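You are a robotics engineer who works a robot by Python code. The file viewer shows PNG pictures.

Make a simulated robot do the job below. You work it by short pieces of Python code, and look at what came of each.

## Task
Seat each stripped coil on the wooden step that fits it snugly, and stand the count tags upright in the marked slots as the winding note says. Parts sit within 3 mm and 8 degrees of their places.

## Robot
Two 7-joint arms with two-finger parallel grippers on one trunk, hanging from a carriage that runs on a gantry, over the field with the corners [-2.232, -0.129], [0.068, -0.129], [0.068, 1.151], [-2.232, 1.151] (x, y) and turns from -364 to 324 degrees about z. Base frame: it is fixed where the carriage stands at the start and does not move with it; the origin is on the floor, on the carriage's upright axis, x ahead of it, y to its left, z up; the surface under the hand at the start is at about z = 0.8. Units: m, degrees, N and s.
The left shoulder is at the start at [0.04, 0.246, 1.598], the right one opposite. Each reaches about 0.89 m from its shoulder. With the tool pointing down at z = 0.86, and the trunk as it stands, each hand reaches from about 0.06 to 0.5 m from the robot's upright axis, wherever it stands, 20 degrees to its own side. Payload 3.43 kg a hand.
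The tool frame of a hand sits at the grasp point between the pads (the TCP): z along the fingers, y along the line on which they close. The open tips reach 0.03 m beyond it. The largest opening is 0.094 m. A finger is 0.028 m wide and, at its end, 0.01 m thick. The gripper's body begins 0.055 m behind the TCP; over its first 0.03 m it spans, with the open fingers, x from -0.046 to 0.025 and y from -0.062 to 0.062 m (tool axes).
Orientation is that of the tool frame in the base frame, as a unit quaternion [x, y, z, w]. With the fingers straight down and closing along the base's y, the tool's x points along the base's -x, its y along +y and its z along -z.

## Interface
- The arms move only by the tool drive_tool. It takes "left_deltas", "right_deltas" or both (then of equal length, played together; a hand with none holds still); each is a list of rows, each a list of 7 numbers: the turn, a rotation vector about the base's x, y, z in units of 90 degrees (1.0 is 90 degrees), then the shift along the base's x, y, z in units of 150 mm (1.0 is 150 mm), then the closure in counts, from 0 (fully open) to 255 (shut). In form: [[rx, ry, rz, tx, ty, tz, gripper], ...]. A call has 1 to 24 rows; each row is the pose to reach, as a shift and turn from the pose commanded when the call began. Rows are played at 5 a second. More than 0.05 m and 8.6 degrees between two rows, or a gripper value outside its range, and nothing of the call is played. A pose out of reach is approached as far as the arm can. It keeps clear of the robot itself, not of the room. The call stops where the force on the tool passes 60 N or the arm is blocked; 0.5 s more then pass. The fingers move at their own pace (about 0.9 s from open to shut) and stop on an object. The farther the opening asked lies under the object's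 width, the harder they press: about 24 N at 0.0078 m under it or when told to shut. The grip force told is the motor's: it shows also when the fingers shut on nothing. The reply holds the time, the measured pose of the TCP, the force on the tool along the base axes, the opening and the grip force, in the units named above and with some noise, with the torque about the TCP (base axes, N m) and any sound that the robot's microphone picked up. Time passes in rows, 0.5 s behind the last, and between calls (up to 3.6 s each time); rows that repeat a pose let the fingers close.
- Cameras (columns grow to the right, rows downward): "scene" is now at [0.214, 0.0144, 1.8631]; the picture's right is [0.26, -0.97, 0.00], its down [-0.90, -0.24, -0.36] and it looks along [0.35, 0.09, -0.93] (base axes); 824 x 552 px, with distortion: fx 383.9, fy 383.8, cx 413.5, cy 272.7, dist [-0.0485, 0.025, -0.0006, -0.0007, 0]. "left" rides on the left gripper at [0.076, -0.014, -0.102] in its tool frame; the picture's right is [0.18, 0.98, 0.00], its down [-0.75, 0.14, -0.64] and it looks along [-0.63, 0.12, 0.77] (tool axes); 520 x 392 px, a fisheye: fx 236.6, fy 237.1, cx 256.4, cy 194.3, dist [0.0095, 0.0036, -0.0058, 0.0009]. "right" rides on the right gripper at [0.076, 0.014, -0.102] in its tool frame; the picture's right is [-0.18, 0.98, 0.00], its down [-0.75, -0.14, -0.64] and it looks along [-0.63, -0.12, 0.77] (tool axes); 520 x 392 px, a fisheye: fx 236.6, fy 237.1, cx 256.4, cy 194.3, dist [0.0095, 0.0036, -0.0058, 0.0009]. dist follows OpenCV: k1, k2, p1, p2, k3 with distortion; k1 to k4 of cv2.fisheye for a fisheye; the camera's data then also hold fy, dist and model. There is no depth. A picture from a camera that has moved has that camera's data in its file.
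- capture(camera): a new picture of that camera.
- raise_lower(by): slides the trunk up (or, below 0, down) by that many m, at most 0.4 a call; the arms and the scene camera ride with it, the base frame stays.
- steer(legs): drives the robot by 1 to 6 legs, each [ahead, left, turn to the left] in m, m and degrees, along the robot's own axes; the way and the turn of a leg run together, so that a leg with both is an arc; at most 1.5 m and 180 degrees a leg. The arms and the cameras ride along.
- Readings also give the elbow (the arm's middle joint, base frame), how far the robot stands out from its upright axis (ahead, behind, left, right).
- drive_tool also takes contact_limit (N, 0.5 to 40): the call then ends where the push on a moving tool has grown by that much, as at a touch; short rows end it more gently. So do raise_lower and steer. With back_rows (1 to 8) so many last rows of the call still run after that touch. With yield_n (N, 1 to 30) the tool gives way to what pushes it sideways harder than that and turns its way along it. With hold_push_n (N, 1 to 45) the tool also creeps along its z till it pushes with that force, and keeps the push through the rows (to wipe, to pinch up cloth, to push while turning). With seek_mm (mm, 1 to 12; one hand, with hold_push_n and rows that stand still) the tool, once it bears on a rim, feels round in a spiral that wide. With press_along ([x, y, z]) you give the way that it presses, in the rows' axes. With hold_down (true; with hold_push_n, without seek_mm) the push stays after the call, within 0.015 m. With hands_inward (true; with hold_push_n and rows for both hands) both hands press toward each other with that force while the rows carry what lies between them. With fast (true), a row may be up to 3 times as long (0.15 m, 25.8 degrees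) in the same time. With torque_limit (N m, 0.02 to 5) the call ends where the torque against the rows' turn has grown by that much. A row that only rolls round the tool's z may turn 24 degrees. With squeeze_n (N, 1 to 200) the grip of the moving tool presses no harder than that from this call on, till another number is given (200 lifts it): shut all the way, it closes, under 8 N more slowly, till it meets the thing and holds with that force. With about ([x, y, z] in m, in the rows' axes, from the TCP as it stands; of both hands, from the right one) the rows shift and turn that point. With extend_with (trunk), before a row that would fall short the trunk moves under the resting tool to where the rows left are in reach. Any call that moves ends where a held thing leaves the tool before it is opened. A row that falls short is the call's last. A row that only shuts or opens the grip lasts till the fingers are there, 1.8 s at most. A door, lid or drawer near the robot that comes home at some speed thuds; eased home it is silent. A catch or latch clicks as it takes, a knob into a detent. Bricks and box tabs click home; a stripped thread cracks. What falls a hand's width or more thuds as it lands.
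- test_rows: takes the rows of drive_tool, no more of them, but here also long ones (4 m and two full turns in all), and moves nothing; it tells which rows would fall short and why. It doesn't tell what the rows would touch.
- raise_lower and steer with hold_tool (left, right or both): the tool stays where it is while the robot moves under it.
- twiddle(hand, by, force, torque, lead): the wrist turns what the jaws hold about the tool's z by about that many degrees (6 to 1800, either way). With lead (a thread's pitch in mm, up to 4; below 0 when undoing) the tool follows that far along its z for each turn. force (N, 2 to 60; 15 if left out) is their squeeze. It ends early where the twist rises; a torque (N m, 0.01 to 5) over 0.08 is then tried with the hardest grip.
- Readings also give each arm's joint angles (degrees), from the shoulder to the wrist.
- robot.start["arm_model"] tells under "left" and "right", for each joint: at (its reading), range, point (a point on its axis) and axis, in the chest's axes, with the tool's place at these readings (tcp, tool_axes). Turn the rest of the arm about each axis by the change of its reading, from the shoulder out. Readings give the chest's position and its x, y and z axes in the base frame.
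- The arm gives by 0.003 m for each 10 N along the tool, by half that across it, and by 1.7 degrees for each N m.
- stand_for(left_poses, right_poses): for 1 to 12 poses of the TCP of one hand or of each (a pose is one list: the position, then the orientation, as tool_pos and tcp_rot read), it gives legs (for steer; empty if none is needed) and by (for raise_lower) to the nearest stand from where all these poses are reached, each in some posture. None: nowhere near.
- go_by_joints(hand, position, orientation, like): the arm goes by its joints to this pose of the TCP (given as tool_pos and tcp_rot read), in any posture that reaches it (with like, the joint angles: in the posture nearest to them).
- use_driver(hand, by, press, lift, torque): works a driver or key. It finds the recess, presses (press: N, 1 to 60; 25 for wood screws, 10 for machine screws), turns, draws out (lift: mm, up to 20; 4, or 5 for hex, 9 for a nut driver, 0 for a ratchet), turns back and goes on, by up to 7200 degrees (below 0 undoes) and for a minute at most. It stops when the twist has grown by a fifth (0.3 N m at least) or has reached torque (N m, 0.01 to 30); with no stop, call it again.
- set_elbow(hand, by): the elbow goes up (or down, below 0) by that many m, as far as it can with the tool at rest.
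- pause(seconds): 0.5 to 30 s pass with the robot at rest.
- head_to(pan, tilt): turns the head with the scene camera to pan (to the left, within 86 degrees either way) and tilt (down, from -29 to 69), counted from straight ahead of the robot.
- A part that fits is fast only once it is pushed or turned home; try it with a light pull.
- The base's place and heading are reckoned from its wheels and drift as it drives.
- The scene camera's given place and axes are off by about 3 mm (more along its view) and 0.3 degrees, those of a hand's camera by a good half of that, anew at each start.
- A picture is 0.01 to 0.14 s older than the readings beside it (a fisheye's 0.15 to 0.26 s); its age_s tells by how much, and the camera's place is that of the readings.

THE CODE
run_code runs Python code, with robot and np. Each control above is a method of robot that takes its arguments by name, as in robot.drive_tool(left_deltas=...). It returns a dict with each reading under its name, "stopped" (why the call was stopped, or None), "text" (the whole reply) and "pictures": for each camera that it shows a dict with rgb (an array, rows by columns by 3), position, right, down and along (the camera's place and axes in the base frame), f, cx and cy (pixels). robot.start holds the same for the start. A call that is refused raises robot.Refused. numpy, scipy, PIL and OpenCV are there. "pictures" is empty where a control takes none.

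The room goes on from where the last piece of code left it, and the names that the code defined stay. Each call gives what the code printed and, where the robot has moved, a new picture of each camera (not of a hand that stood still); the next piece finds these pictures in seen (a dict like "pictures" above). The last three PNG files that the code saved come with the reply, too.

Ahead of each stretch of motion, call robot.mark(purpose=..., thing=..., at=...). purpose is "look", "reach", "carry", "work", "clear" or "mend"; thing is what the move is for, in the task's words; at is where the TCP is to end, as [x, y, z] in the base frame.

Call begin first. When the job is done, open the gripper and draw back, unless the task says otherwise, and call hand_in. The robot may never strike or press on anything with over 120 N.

Request:
begin()

```text
The code runs in /workdir/runs/start0.
time: 0.0
left_tool_pos: [0.4437, 0.1318, 1.1197]
left_tcp_rot: [0.0, 1.0, 0.0, -0.001]
left_wrist_force: [-0.2, -0.1, 0.1]
left_moment: [0.04, 0.0, 0.01]
left_width: 0.094
left_finger_force: 0.0
left_joint angles: [4.8, -1.2, -16.0, 97.4, 0.7, -102.4, 15.3]
left_elbow: [0.1005, 0.2301, 1.2629]
right_tool_pos: [0.4765, -0.2845, 1.1125]
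right_tcp_rot: [-0.001, 1.0, 0.0, 0.001]
right_wrist_force: [-1.1, 0.4, 0.9]
right_moment: [0.01, -0.02, 0.0]
right_width: 0.0942
right_finger_force: 0.1
right_joint angles: [7.9, 0.9, 4.7, 92.7, 1.1, -100.7, -5.8]
right_elbow: [0.1168, -0.2546, 1.2661]
trunk travel left (down, up): [-0.751, 0.03]
robot x, y, heading: [-0.0016, -0.0004, -0.1]
stands out: [0.523, 0.094, 0.305, 0.347]
chest position: [-0.0005, 0.0006, 1.5988]
chest axes: [[1.0, 0.0, 0.0], [0.0, 1.0, 0.0], [0.0, 0.0, 1.0]]
head pan, tilt: [14.9, 68.8]
at 0 s; pictures: scene, right, left
```

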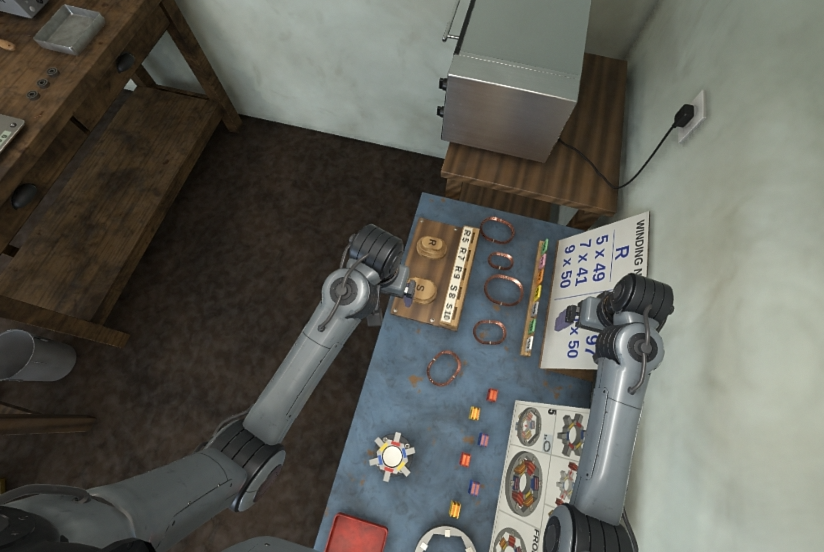

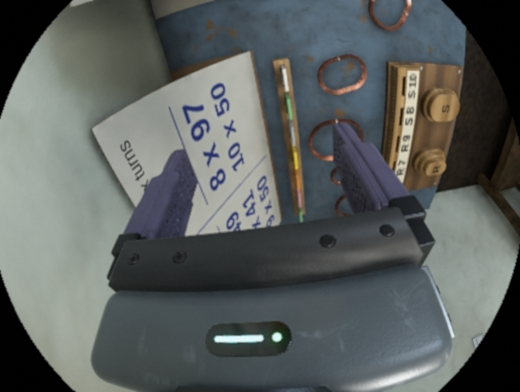

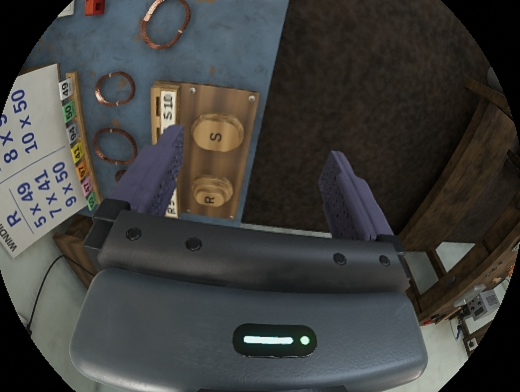

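```python
from PIL import Image
import cv2
S=robot.start
print(S.keys())
for k,p in S['pictures'].items():
    print(k,{a:(b if a!='rgb' else b.shape) for a,b in p.items()})
def crop(p,x0,y0,x1,y1,s,name,rot=0):
    im=Image.fromarray(p['rgb'] if isinstance(p,dict) else p).crop((x0,y0,x1,y1)).resize((int((x1-x0)*s),int((y1-y0)*s)),Image.BICUBIC)
    if rot: im=im.rotate(rot,expand=True)
    im.save(name)
P0=S['pictures']
crop(P0['scene'],380,190,680,410,5,'a.png')
crop(P0['left'],0,0,280,270,4,'b.png')
crop(P0['right'],220,0,480,240,4,'c.png')
print(S['arm_model'])
```

```text
dict_keys(['stopped', 'text', 'time', 'left_tool_pos', 'left_tcp_rot', 'left_wrist_force', 'left_moment', 'left_width', 'left_finger_force', 'left_joint angles', 'left_elbow', 'right_tool_pos', 'right_tcp_rot', 'right_wrist_force', 'right_moment', 'right_width', 'right_finger_force', 'right_joint angles', 'right_elbow', 'trunk travel left (down, up)', 'robot x, y, heading', 'stands out', 'chest position', 'chest axes', 'head pan, tilt', 'pictures', 'arm_model'])
scene {'position': array([0.214 , 0.0144, 1.8631]), 'right': array([ 0.2576, -0.9662,  0.    ]), 'down': array([-0.9006, -0.2401, -0.3624]), 'along': array([ 0.3501,  0.0934, -0.932 ]), 'f': 383.9, 'cx': 413.5, 'cy': 272.7, 'fy': 383.8, 'dist': array([-0.0485,  0.025 , -0.0006, -0.0007,  0.    ]), 'model': 'radial', 'age_s': 0.097, 'rgb': (552, 824, 3)}
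right {'position': array([ 0.4021, -0.2716,  1.2158]), 'right': array([ 0.1849,  0.9827, -0.    ]), 'down': array([ 0.7534, -0.1418,  0.6421]), 'along': array([ 0.631 , -0.1188, -0.7666]), 'f': 236.6, 'cx': 256.4, 'cy': 194.3, 'fy': 237.1, 'dist': array([ 0.0095,  0.0036, -0.0058,  0.0009]), 'model': 'fisheye', 'age_s': 0.195, 'rgb': (392, 520, 3)}
left {'position': array([0.3686, 0.1192, 1.2215]), 'right': array([-1.834e-01,  9.830e-01, -5.000e-04]), 'down': array([0.7533, 0.1408, 0.6424]), 'along': array([ 0.6316,  0.1174, -0.7663]), 'f': 236.6, 'cx': 256.4, 'cy': 194.3, 'fy': 237.1, 'dist': array([ 0.0095,  0.0036, -0.0058,  0.0009]), 'model': 'fisheye', 'age_s': 0.246, 'rgb': (392, 520, 3)}
{'left': {'at': [4.81, -1.22, -15.98, 97.41, 0.73, -102.37, 15.31], 'range': [[-66.0, 170.0], [-23.0, 147.0], [-147.0, 147.0], [2.0, 144.0], [-84.0, 84.0], [-115.0, 115.0], [-172.0, 172.0]], 'point': [[0.04, 0.1732, 0.0], [0.04, 0.2462, 0.0], [0.0485, 0.244, -0.1012], [0.0984, 0.2304, -0.3348], [0.3705, 0.1521, -0.3047], [0.4441, 0.132, -0.288], [0.4441, 0.132, -0.343]], 'axis': [[0.0, -1.0, 0.0], [0.9965, 0.0, 0.0839], [-0.0839, 0.0212, 0.9962], [-0.2761, -0.9611, -0.0027], [-0.2066, 0.0566, 0.9768], [-0.2641, -0.9645, 0.0], [0.0, 0.0, 1.0]], 'slides': [False, False, False, False, False, False, False], 'tcp': [0.4441, 0.132, -0.478], 'tool_axes': [[-1.0, 0.0, 0.0], [0.0, 1.0, 0.0], [0.0, 0.0, -1.0]]}, 'right': {'at': [7.93, 0.85, 4.68, 92.75, 1.05, -100.72, -5.79], 'range': [[-66.0, 170.0], [-23.0, 147.0], [-147.0, 147.0], [2.0, 144.0], [-84.0, 84.0], [-115.0, 115.0], [-172.0, 172.0]], 'point': [[0.04, -0.1732, 0.0], [0.04, -0.2462, 0.0], [0.054, -0.2477, -0.1006], [0.1176, -0.2538, -0.3312], [0.4005, -0.2772, -0.3093], [0.4769, -0.285, -0.2947], [0.4769, -0.285, -0.3497]], 'axis':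 [[0.0, -1.0, 0.0], [-0.9904, 0.0, -0.1379], [0.1379, -0.0149, -0.9903], [-0.0829, -0.9966, 0.0034], [0.185, -0.0188, -0.9826], [-0.1009, -0.9949, 0.0], [0.0, 0.0, -1.0]], 'slides': [False, False, False, False, False, False, False], 'tcp': [0.4769, -0.285, -0.4847], 'tool_axes': [[-1.0, 0.0, 0.0], [0.0, 1.0, 0.0], [0.0, 0.0, -1.0]]}}
at 0 s; pictures: a.png, b.png, c.png
```

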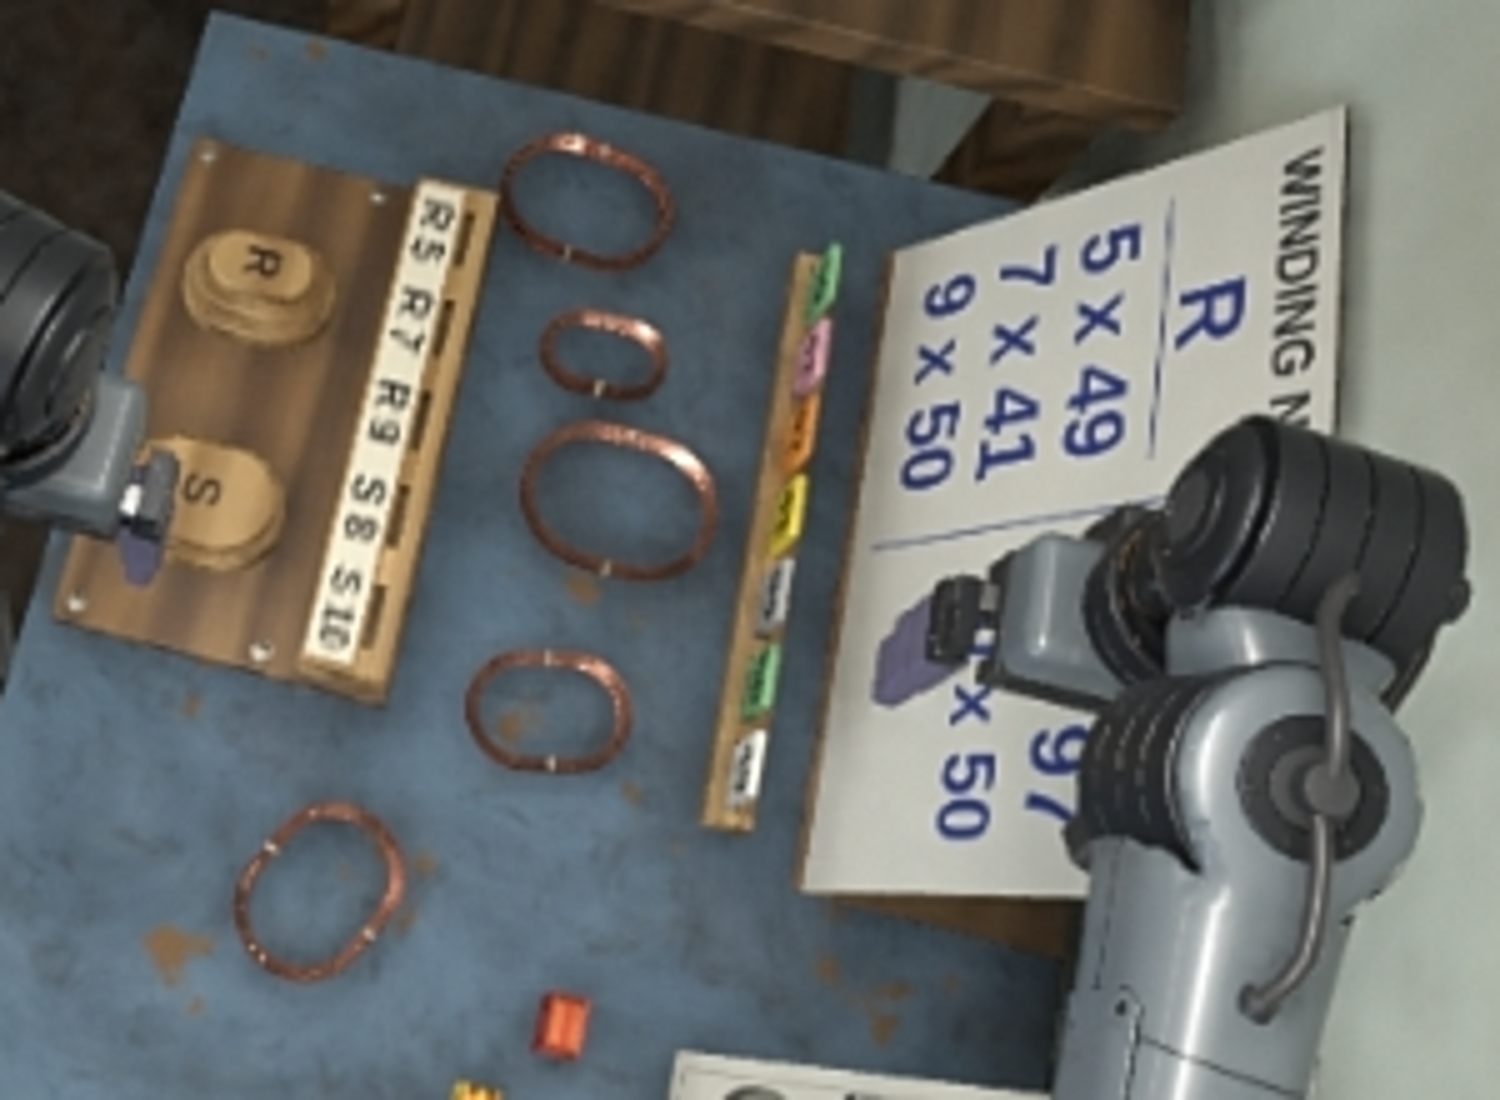

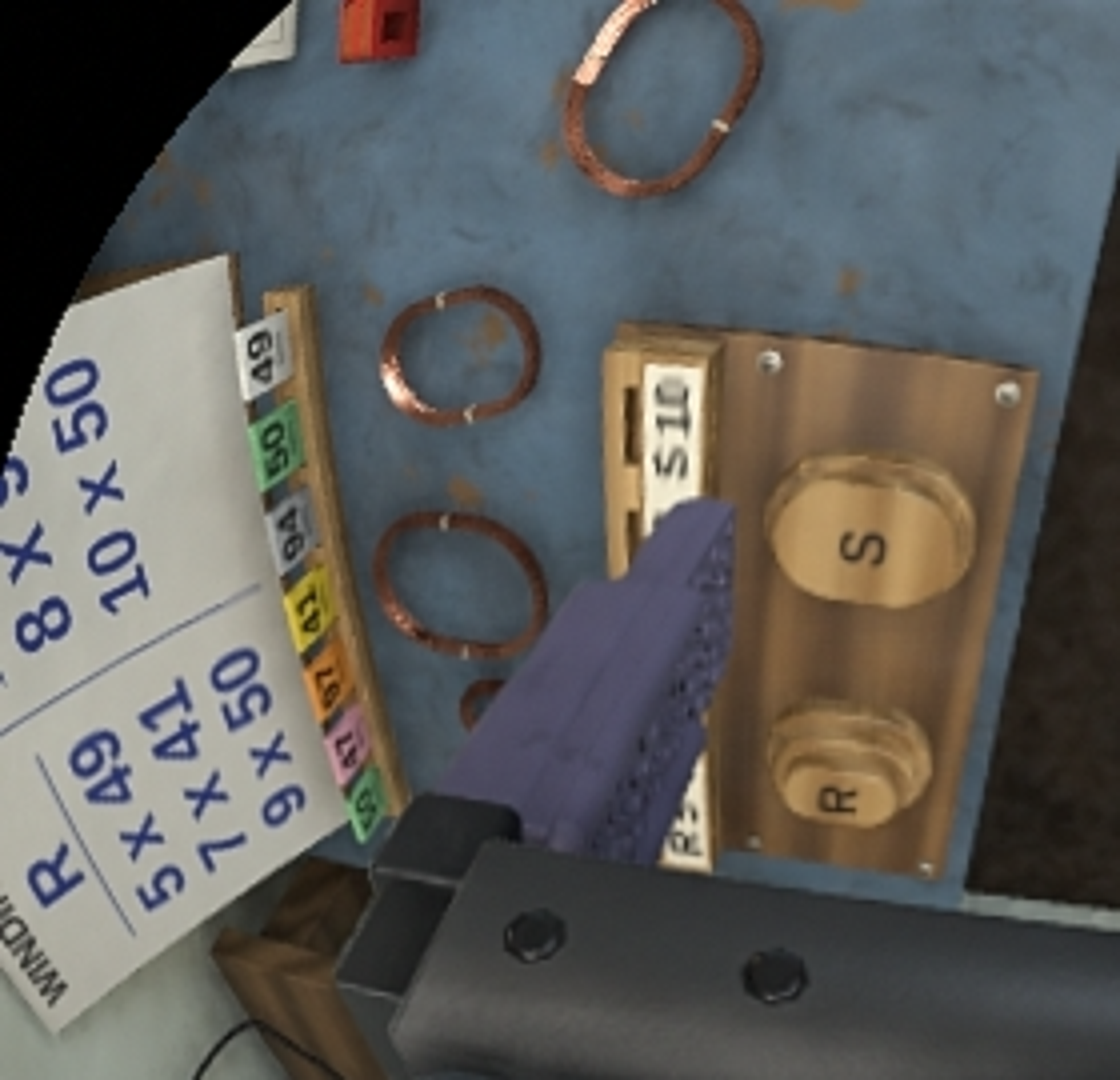

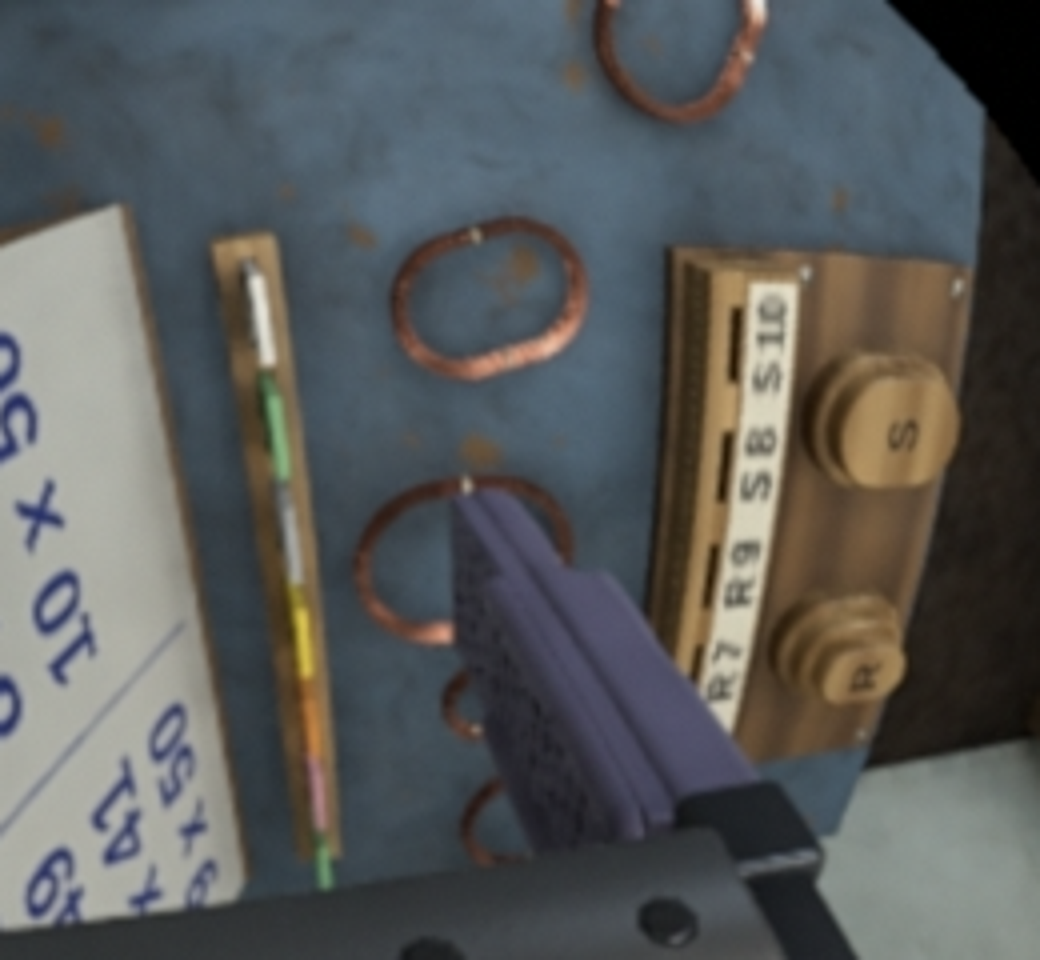

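```python
from scipy.spatial.transform import Rotation as Rot
from scipy.optimize import least_squares
def KR(p):
    K=np.array([[p['f'],0,p['cx']],[0,p['fy'],p['cy']],[0,0,1]])
    R=np.array([p['right'],p['down'],p['along']]); u,s,vt=np.linalg.svd(R); return K,u@vt
def proj(p,X):
    X=np.asarray(X,float); sh=X.shape[:-1]; K,R=KR(p)
    c=(X.reshape(-1,3)-p['position'])@R.T; d=p['dist']
    if p['model']=='fisheye':
        r=np.hypot(c[:,0],c[:,1])+1e-12; th=np.arctan2(r,c[:,2])
        td=th*(1+d[0]*th**2+d[1]*th**4+d[2]*th**6+d[3]*th**8)
        x=td*c[:,0]/r; y=td*c[:,1]/r
    else:
        a=c[:,0]/c[:,2]; b=c[:,1]/c[:,2]; r2=a*a+b*b; k=1+d[0]*r2+d[1]*r2**2+d[4]*r2**3
        x=a*k+2*d[2]*a*b+d[3]*(r2+2*a*a); y=b*k+d[2]*(r2+2*b*b)+2*d[3]*a*b
    return np.stack([K[0,0]*x+K[0,2],K[1,1]*y+K[1,2]],-1).reshape(sh+(2,))
def ray(p,uv):
    K,R=KR(p); uv=np.asarray(uv,float).reshape(-1,1,2)
    if p['model']=='fisheye': n=cv2.fisheye.undistortPoints(uv,K,np.array(p['dist'])[:4])
    else: n=cv2.undistortPoints(uv,K,np.array(p['dist']))
    n=n.reshape(-1,2); d=np.c_[n,np.ones(len(n))]@R
    return d/np.linalg.norm(d,axis=1,keepdims=True)
def onz(p,uv,z):
    d=ray(p,uv); t=(z-p['position'][2])/d[:,2]; return (p['position']+d*t[:,None]).squeeze()
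def tri(obs):
    A=np.zeros((3,3));b=np.zeros(3)
    for p,uv in obs:
        d=ray(p,uv)[0]; M=np.eye(3)-np.outer(d,d); A+=M; b+=M@p['position']
    X=np.linalg.solve(A,b)
    return X,[np.round(proj(p,X)-uv,2) for p,uv in obs]
def ortho(p,x0,x1,y0,y1,z,res=0.0004):
    # picture: right = -y, down = -x
    xs=np.arange(x1,x0,-res); ys=np.arange(y1,y0,-res)
    X,Y=np.meshgrid(xs,ys,indexing='ij'); uv=proj(p,np.stack([X,Y,np.full_like(X,z)],-1)).astype(np.float32)
    return cv2.remap(p['rgb'],uv[...,0],uv[...,1],cv2.INTER_CUBIC)
def cap(cam,n=1):
    ps=[robot.capture(camera=cam) for i in range(n)]
    global last
    last=ps[-1]
    ps=[q['pictures'][cam] for q in ps]
    p=dict(ps[0]); p['rgb']=np.mean([q['rgb'].astype(float) for q in ps],0).round().astype(np.uint8)
    for k in ['position','right','down','along']: p[k]=np.mean([q[k] for q in ps],0)
    p['spread']=np.std([q['position'] for q in ps],0)
    return p
np.set_printoptions(precision=4,suppress=True,linewidth=160)
A0={c:cap(c,4) for c in ['scene','left','right']}
print(last['text'])
for c in A0: print(c,A0[c]['position'],A0[c]['spread'],A0[c]['along'])
def uvs(u,v): return np.array([380+(u+.5)/5-.5,190+(v+.5)/5-.5])
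def uvl(u,v): return np.array([(u+.5)/4-.5,(v+.5)/4-.5])
def uvr(u,v): return np.array([220+(u+.5)/4-.5,(v+.5)/4-.5])
s,l,r=A0['scene'],A0['left'],A0['right']
print('screw1',tri([(s,uvs(76,602)),(l,uvl(1008,393)),(r,uvr(958,288))]))
print('screw2',tri([(s,uvs(261,651)),(l,uvl(770,361)),(r,uvr(806,273))]))
print('screw3',tri([(s,uvs(207,155)),(l,uvl(927,869)),(r,uvr(862,735))]))
print('rust',tri([(s,uvs(190,705)),(l,uvl(850,281)),(r,uvr(841,201))]))
print('rust2',tri([(s,uvs(584,588)),(l,uvl(466,492)),(r,uvr(481,451))]))
print('rust3',tri([(s,uvs(632,795)),(l,uvl(373,293)),(r,uvr(361,237))]))
print('S',tri([(s,uvs(201,491)),(l,uvl(863,548)),(r,uvr(903,434))]))
print('R',tri([(s,uvs(262,262)),(l,uvl(836,800)),(r,uvr(863,678))]))
print('tie',tri([(s,uvs(552,765)),(l,uvl(440,300)),(r,uvr(476,235))]))
print('slot10',tri([(s,uvs(374,617)),(l,uvl(632,424)),(r,uvr(736,346))]))
print('tag49 top -x',tri([(s,uvs(754,800)),(l,uvl(236,331)),(r,uvr(256,276))]))
print('tag49 top +x',tri([(s,uvs(767,731)),(l,uvl(247,402)),(r,uvr(268,366))]))
print('note bottom',tri([(s,uvs(803,889)),(l,uvl(228,254)),(r,uvr(121,205))]))
print('note top +x',tri([(s,uvs(1345,105)),(l,uvl(57,1034))]))
```

```text
taken
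scene [0.214  0.0144 1.8631] [0. 0. 0.] [ 0.3501  0.0934 -0.932 ]
left [0.3686 0.1192 1.2215] [0. 0. 0.] [ 0.6316  0.1174 -0.7663]
right [ 0.4021 -0.2716  1.2158] [0. 0. 0.] [ 0.631  -0.1188 -0.7666]
screw1 (array([0.4893, 0.1374, 0.81  ]), [array([ 1.82, -0.63]), array([ 2.49, -0.82]), array([ 0.26, -0.35])])
screw2 (array([0.4883, 0.0296, 0.811 ]), [array([ 1.63, -0.66]), array([ 1.87, -1.56]), array([0.69, 0.11])])
screw3 (array([0.7854, 0.1374, 0.8117]), [array([ 1.62, -0.42]), array([ 1.36, -0.88]), array([0.68, 0.04])])
rust (array([0.4515, 0.0602, 0.7973]), [array([ 1.92, -0.69]), array([ 2.43, -0.99]), array([ 0.49, -0.43])])
rust2 (array([ 0.5752, -0.1407,  0.7987]), [array([ 1.29, -0.66]), array([ 0.71, -1.14]), array([ 1.02, -0.27])])
rust3 (array([ 0.4663, -0.1894,  0.7978]), [array([ 1.66, -1.24]), array([ 1.02, -1.36]), array([ 1.01, -1.1 ])])
S (array([0.5623, 0.0839, 0.8383]), [array([ 1.71, -0.58]), array([ 1.95, -1.15]), array([ 0.66, -0.11])])
R (array([0.7034, 0.0832, 0.8519]), [array([ 1.92, -0.39]), array([ 1.76, -0.72]), array([ 0.85, -0.23])])
tie (array([ 0.4684, -0.1412,  0.8079]), [array([ 1.52, -1.04]), array([ 1.11, -1.32]), array([ 0.9, -0.8])])
slot10 (array([ 0.5166, -0.0265,  0.8363]), [array([ 1.62, -0.71]), array([ 1.54, -0.95]), array([ 0.86, -0.65])])
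tag49 top -x (array([ 0.4682, -0.2415,  0.8505]), [array([ 1.27, -1.57]), array([ 0.55, -1.63]), array([ 0.81, -1.25])])
tag49 top +x (array([ 0.5059, -0.2421,  0.8497]), [array([ 0.95, -1.24]), array([ 0.28, -1.49]), array([ 0.77, -0.68])])
note bottom (array([ 0.4375, -0.2875,  0.8035]), [array([ 1.39, -1.16]), array([ 0.61, -1.44]), array([ 1.01, -0.76])])
note top +x (array([ 0.8338, -0.4244,  1.045 ]), [array([-0.38, -0.88]), array([-0.51, -0.75])])
at 0 s; pictures: none, as the robot has not moved
```

```python
from PIL import ImageDraw
def orthosave(p,x0,x1,y0,y1,z,name,res=0.0004,grid=0.02,polys=[]):
    im=Image.fromarray(ortho(p,x0,x1,y0,y1,z,res)); d=ImageDraw.Draw(im)
    for x in np.arange(np.ceil(x0/grid)*grid,x1,grid):
        v=(x1-x)/res; d.line([(0,v),(8,v)],fill='yellow'); d.text((10,v-5),'%.3f'%x,fill='yellow')
        for y in np.arange(np.ceil(y0/grid)*grid,y1,grid):
            u=(y1-y)/res; d.line([(u-2,v),(u+2,v)],fill='yellow'); d.line([(u,v-2),(u,v+2)],fill='yellow')
    for y in np.arange(np.ceil(y0/grid)*grid,y1,grid):
        u=(y1-y)/res; d.text((u-14,2),'%.3f'%y,fill='yellow')
    for P in polys:
        d.line([((y1-q[1])/res,(x1-q[0])/res) for q in P],fill='lime')
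    if name: im.save(name)
    return im
orthosave(s,0.28,0.86,-0.33,0.18,0.804,'a.png')
crop(r,80,40,300,250,5,'b.png',rot=-110)
crop(l,0,50,130,260,7,'c.png',rot=-100)
```

```text
at 0 s; pictures: a.png, b.png, c.png
```

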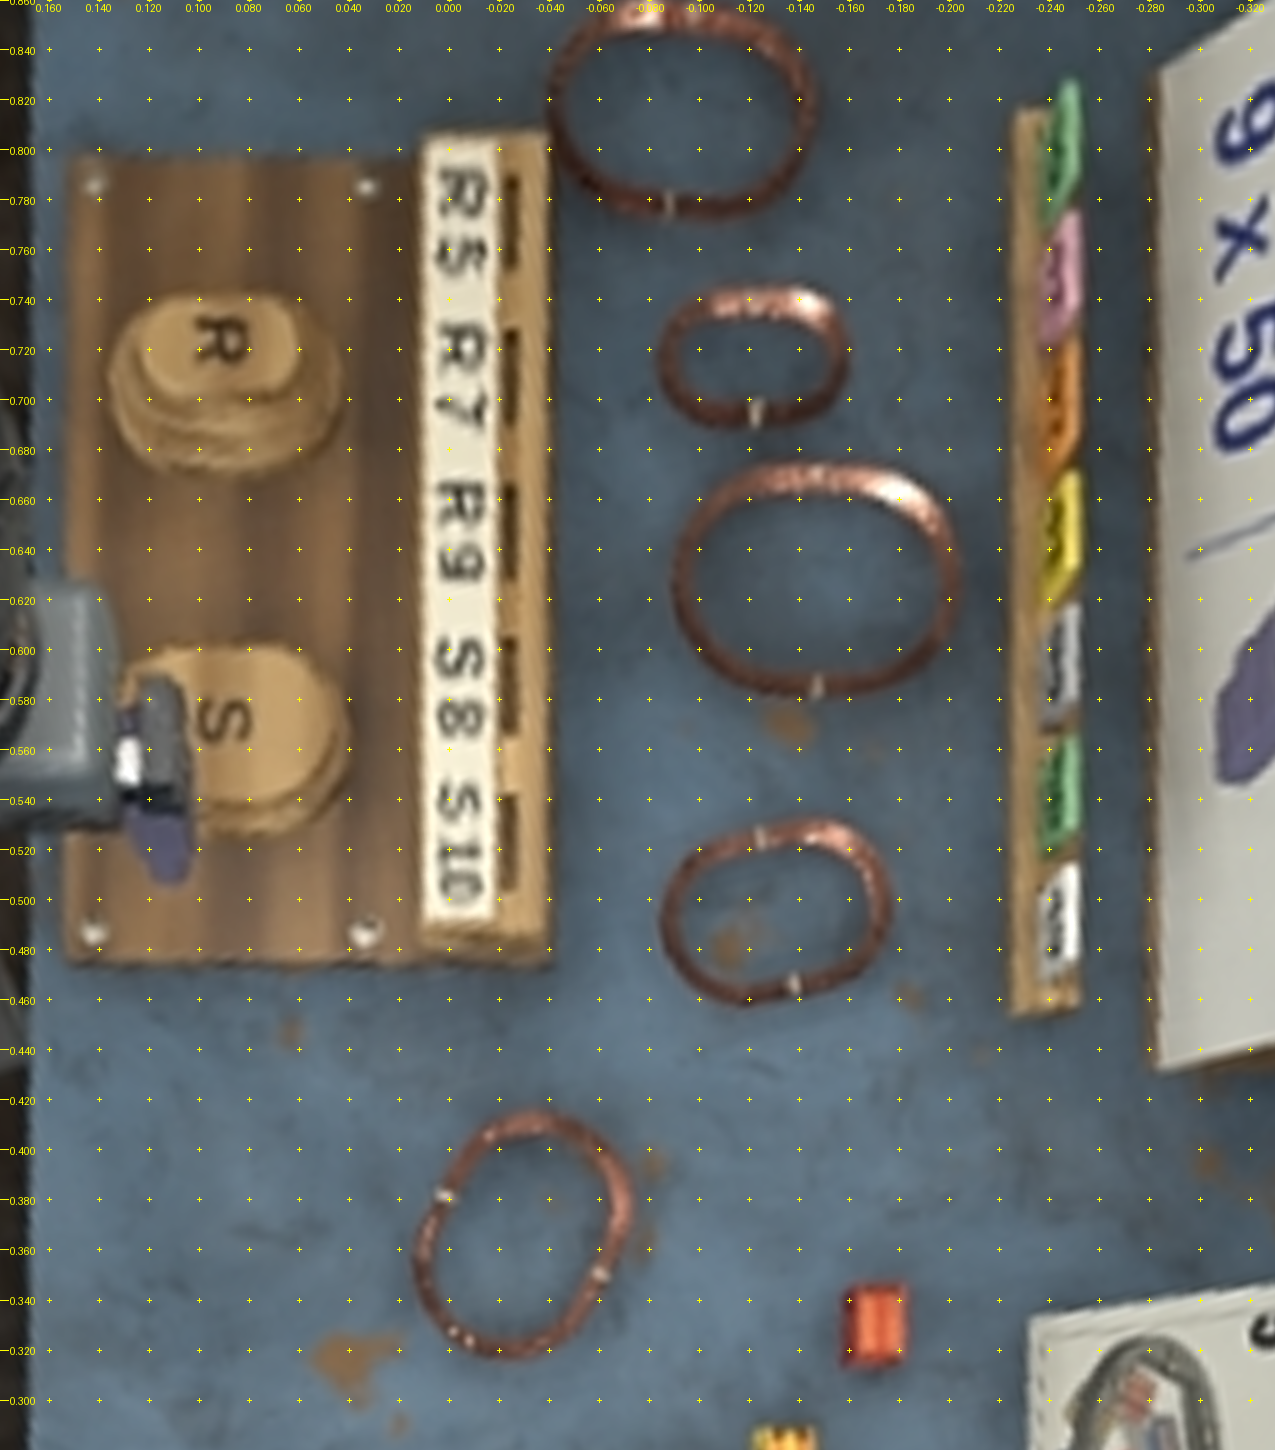

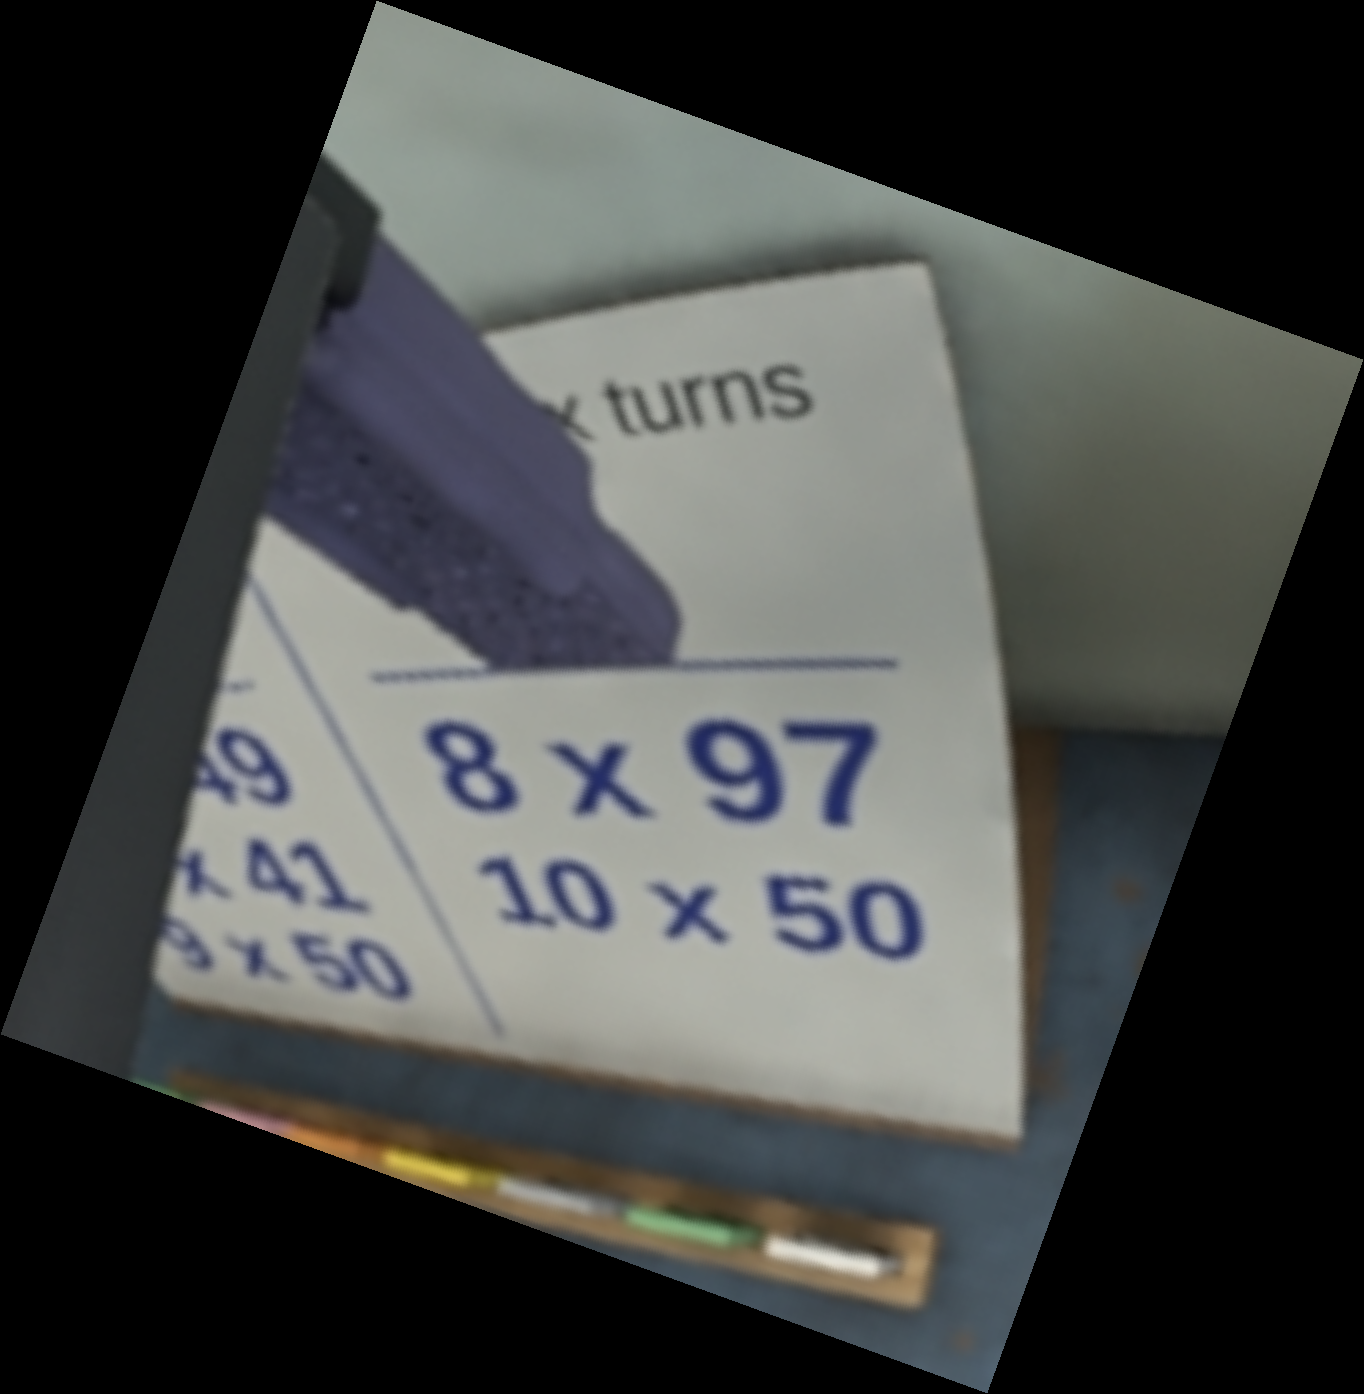

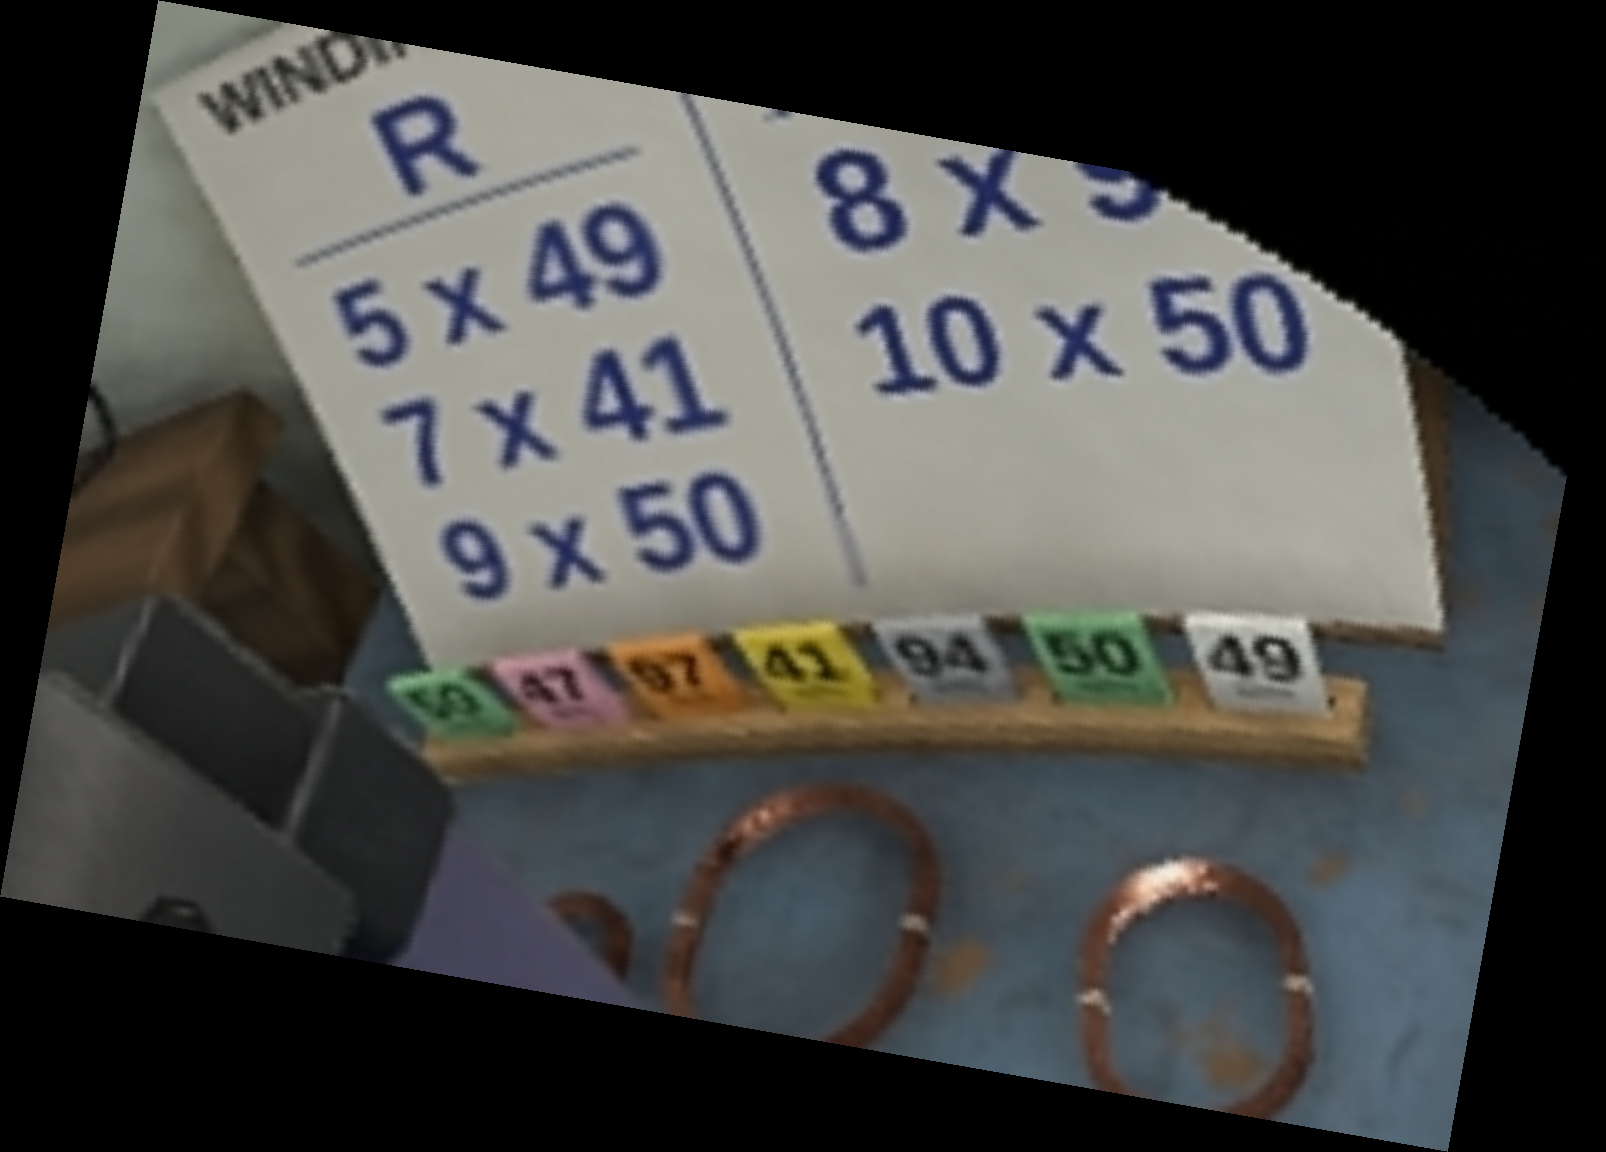

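```python
AM=S['arm_model']
def fk(hand,q,allp=False):
    m=AM[hand]; R=np.eye(3); t=np.zeros(3); pts=[]
    for i in range(7):
        a=np.array(m['axis'][i]);a=a/np.linalg.norm(a); p=np.array(m['point'][i])
        pts.append(R@p+t)
        Ri=cv2.Rodrigues(a*np.radians(q[i]-m['at'][i]))[0]
        t=t+R@(p-Ri@p); R=R@Ri
    P=R@np.array(m['tcp'])+t; RR=R@np.array(m['tool_axes']).T
    return (P,RR,np.array(pts)) if allp else (P,RR)
RD=np.diag([-1.,1,-1])
def Rz(a): return Rot.from_euler('z',a,degrees=True).as_matrix()
def Rdown(yaw): return Rz(yaw)@RD
def quat(R): return Rot.from_matrix(R).as_quat()
def ik(hand,P,R,q0):
    rg=np.array(AM[hand]['range'])
    def f(q):
        p,r=fk(hand,q)
        mg=np.minimum(q-rg[:,0],rg[:,1]-q)
        return np.r_[(p-P)*1000,cv2.Rodrigues(r@R.T)[0].ravel()*300,0.02*np.maximum(0,25-mg),0.003*q[4]]
    o=least_squares(f,np.clip(q0,rg[:,0]+1,rg[:,1]-1),bounds=(rg[:,0],rg[:,1]),max_nfev=40)
    return o.x,np.linalg.norm(o.fun[:6]),np.minimum(o.x-rg[:,0],rg[:,1]-o.x)
poses=[(0.815,-0.093,0.832,-98),(0.815,-0.093,0.91,-98),(0.703,0.083,0.92,-90),(0.562,0.084,0.92,-90),(0.562,0.084,0.84,-90),(0.366,-0.03,0.832,-27),(0.366,-0.03,0.90,-27),(0.494,-0.131,0.91,-78),(0.487,-0.242,0.93,0),(0.787,-0.242,0.86,0),(0.517,-0.0265,0.94,0)]
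print(robot.stand_for(right_poses=[list(p[:3])+list(quat(Rdown(p[3]))) for p in poses]))
print(robot.stand_for(left_poses=[list(p[:3])+list(quat(Rdown(p[3]))) for p in poses]))
import time; t0=time.time()
def evalstand(hand,x,y,h,z,verbose=False):
    worst=99;err=0;el=99
    for p in poses:
        P=Rz(-h)@(np.array(p[:3])-[x,y,z]); q,e,mg=ik(hand,P,Rdown(p[3]-h),np.array(AM[hand]['at']))
        worst=min(worst,mg.min()); err=max(err,e); el=min(el,q[3])
        if verbose: print(p,q.round(0),round(e,2),(Rz(h)@fk(hand,q,True)[2][3]+[x,y,z]).round(3))
    return round(worst,1),round(err,1),round(el,1)
for h in [30,40,50]:
    for y in [-0.02,0.06,0.14]:
        for z in [1.32,1.37]:
            print(h,y,z,evalstand('right',0.06,y,h,z))
print(time.time()-t0)
for z in [0.6,0.7,0.8]:
    print(z,onz(s,[(443,140),(545,162),(442,172),(617,215)],z))
for z in [0.9,1.0,1.1]:
    print(z,onz(s,[(449,75),(578,103)],z))
```

```text
{'stopped': None, 'text': 'legs: [[0.068, 0.0, 0.0], [0.0, 0.0, 60.0]]\nby: -0.2', 'legs': [[0.068, 0.0, 0.0], [0.0, 0.0, 60.0]], 'by': -0.2, 'pictures': {}}
{'stopped': None, 'text': 'legs: [[0.068, -0.1261, 0.0], [0.0, 0.0, -60.0]]\nby: -0.2', 'legs': [[0.068, -0.1261, 0.0], [0.0, 0.0, -60.0]], 'by': -0.2, 'pictures': {}}
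30 -0.02 1.32 (np.float64(0.0), np.float64(17.0), np.float64(34.6))
30 -0.02 1.37 (np.float64(4.0), np.float64(0.0), np.float64(16.7))
30 0.06 1.32 (np.float64(0.0), np.float64(16.5), np.float64(41.4))
30 0.06 1.37 (np.float64(4.2), np.float64(0.0), np.float64(24.6))
30 0.14 1.32 (np.float64(0.0), np.float64(15.3), np.float64(42.0))
30 0.14 1.37 (np.float64(4.6), np.float64(0.0), np.float64(23.7))
40 -0.02 1.32 (np.float64(0.0), np.float64(16.0), np.float64(51.7))
40 -0.02 1.37 (np.float64(4.3), np.float64(0.0), np.float64(39.4))
40 0.06 1.32 (np.float64(0.0), np.float64(13.0), np.float64(55.3))
40 0.06 1.37 (np.float64(5.2), np.float64(0.0), np.float64(43.2))
40 0.14 1.32 (np.float64(0.0), np.float64(11.6), np.float64(54.4))
40 0.14 1.37 (np.float64(0.0), np.float64(7.4), np.float64(42.6))
50 -0.02 1.32 (np.float64(0.0), np.float64(12.0), np.float64(62.9))
50 -0.02 1.37 (np.float64(5.3), np.float64(0.0), np.float64(53.2))
50 0.06 1.32 (np.float64(0.0), np.float64(18.5), np.float64(64.2))
50 0.06 1.37 (np.float64(2.4), np.float64(0.0), np.float64(54.4))
50 0.14 1.32 (np.float64(0.0), np.float64(17.8), np.float64(61.5))
50 0.14 1.37 (np.float64(0.0), np.float64(24.1), np.float64(51.7))
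3.9182915687561035
0.6 [[ 1.2843  0.1744  0.6   ]
 [ 1.2855 -0.2467  0.6   ]
 [ 1.1294  0.142   0.6   ]
 [ 1.1152 -0.5465  0.6   ]]
0.7 [[ 1.1996  0.1617  0.7   ]
 [ 1.2007 -0.226   0.7   ]
 [ 1.0569  0.1319  0.7   ]
 [ 1.0438 -0.5021  0.7   ]]
0.8 [[ 1.1149  0.149   0.8   ]
 [ 1.1158 -0.2054  0.8   ]
 [ 0.9845  0.1218  0.8   ]
 [ 0.9725 -0.4577  0.8   ]]
0.9 [[ 1.3065  0.1801  0.9   ]
 [ 1.2985 -0.2604  0.9   ]]
1.0 [[ 1.1931  0.1629  1.    ]
 [ 1.1859 -0.2319  1.    ]]
1.1 [[ 1.0797  0.1457  1.1   ]
 [ 1.0733 -0.2034  1.1   ]]
at 0 s; pictures: scene
```

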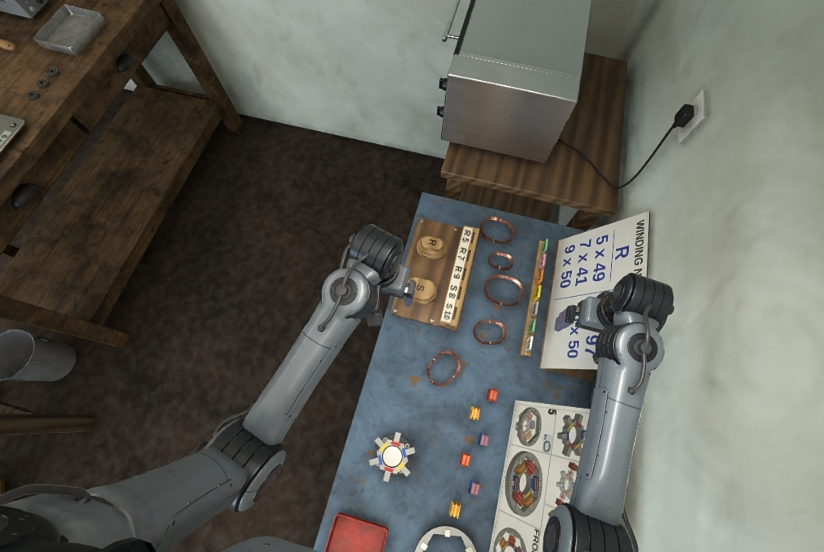

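```python
for h in [45,50,55,60]:
    for y in [-0.03,0.0,0.04]:
        for z in [1.39,1.41,1.43]:
            print(h,y,z,[float(v) for v in evalstand('right',0.06,y,h,z)])
evalstand('right',0.06,0.02,50,1.40,True)
crop(s,0,330,420,552,3,'a.png')
```

```text
45 -0.03 1.39 [8.0, 0.0, 41.1]
45 -0.03 1.41 [11.4, 0.0, 32.2]
45 -0.03 1.43 [14.5, 0.0, 19.7]
45 0.0 1.39 [8.5, 0.0, 42.6]
45 0.0 1.41 [11.8, 0.0, 34.7]
45 0.0 1.43 [14.3, 0.0, 25.0]
45 0.04 1.39 [8.5, 0.0, 43.6]
45 0.04 1.41 [11.2, 0.1, 36.7]
45 0.04 1.43 [7.3, 0.0, 28.6]
50 -0.03 1.39 [8.5, 0.0, 47.1]
50 -0.03 1.41 [11.9, 0.0, 40.5]
50 -0.03 1.43 [11.8, 0.0, 32.2]
50 0.0 1.39 [8.7, 0.0, 48.5]
50 0.0 1.41 [11.3, 0.0, 42.3]
50 0.0 1.43 [10.7, 0.1, 34.8]
50 0.04 1.39 [7.5, 0.0, 50.4]
50 0.04 1.41 [10.2, 0.0, 43.2]
50 0.04 1.43 [6.3, 0.0, 36.7]
55 -0.03 1.39 [8.7, 0.0, 52.5]
55 -0.03 1.41 [10.7, 0.0, 46.5]
55 -0.03 1.43 [10.6, 0.0, 39.8]
55 0.0 1.39 [7.7, 0.0, 53.4]
55 0.0 1.41 [0.1, 0.0, 47.5]
55 0.0 1.43 [9.8, 0.0, 41.5]
55 0.04 1.39 [0.7, 0.0, 53.5]
55 0.04 1.41 [2.6, 0.1, 48.2]
55 0.04 1.43 [1.9, 0.0, 42.4]
60 -0.03 1.39 [7.8, 0.0, 56.2]
60 -0.03 1.41 [7.7, 0.0, 50.7]
60 -0.03 1.43 [3.5, 0.1, 45.3]
60 0.0 1.39 [5.3, 0.0, 56.4]
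60 0.0 1.41 [7.5, 0.0, 51.7]
60 0.0 1.43 [4.9, 0.0, 46.5]
60 0.04 1.39 [0.0, 0.0, 56.6]
60 0.04 1.41 [0.0, 7.9, 52.0]
60 0.04 1.43 [3.9, 0.0, 46.7]
(0.815, -0.093, 0.832, -98) [ 26.  19.  46.  46.  30. -76.  70.] 0.0 [ 0.478 -0.072  1.13 ]
(0.815, -0.093, 0.91, -98) [ 21.  20.  39.  64.  32. -93.  72.] 0.0 [ 0.463 -0.092  1.117]
(0.703, 0.083, 0.92, -90) [  13.   10.   14.   84.   38. -101.   87.] 0.0 [ 0.392 -0.074  1.083]
(0.562, 0.084, 0.92, -90) [  -7.    8.    2.  109.   36. -104.  104.] 0.0 [ 0.304 -0.149  1.064]
(0.562, 0.084, 0.84, -90) [ -5.  -1.   8.  96.  41. -90.  92.] 0.0 [ 0.275 -0.109  1.06 ]
(0.366, -0.03, 0.832, -27) [-44. -11.   6. 121.  16. -75.  49.] 0.03 [ 0.09  -0.228  1.141]
(0.366, -0.03, 0.9, -27) [-47. -13.  14. 134. -22. -85.  80.] 0.0 [ 0.08  -0.236  1.152]
(0.494, -0.131, 0.91, -78) [-28.  -9.  30. 125.  50. -99.  48.] 0.0 [ 0.159 -0.189  1.09 ]
(0.487, -0.242, 0.93, 0) [ -26.  -11.   51.  123.   57. -106.  -57.] 0.0 [ 0.161 -0.18   1.087]
(0.787, -0.242, 0.86, 0) [ 12.  22.  62.  61.   3. -86. -17.] 0.0 [ 0.441 -0.15   1.106]
(0.517, -0.0265, 0.94, 0) [ -23.   -3.   20.  126.   21. -104.   10.] 0.0 [ 0.199 -0.183  1.077]
at 0 s; pictures: a.png
```

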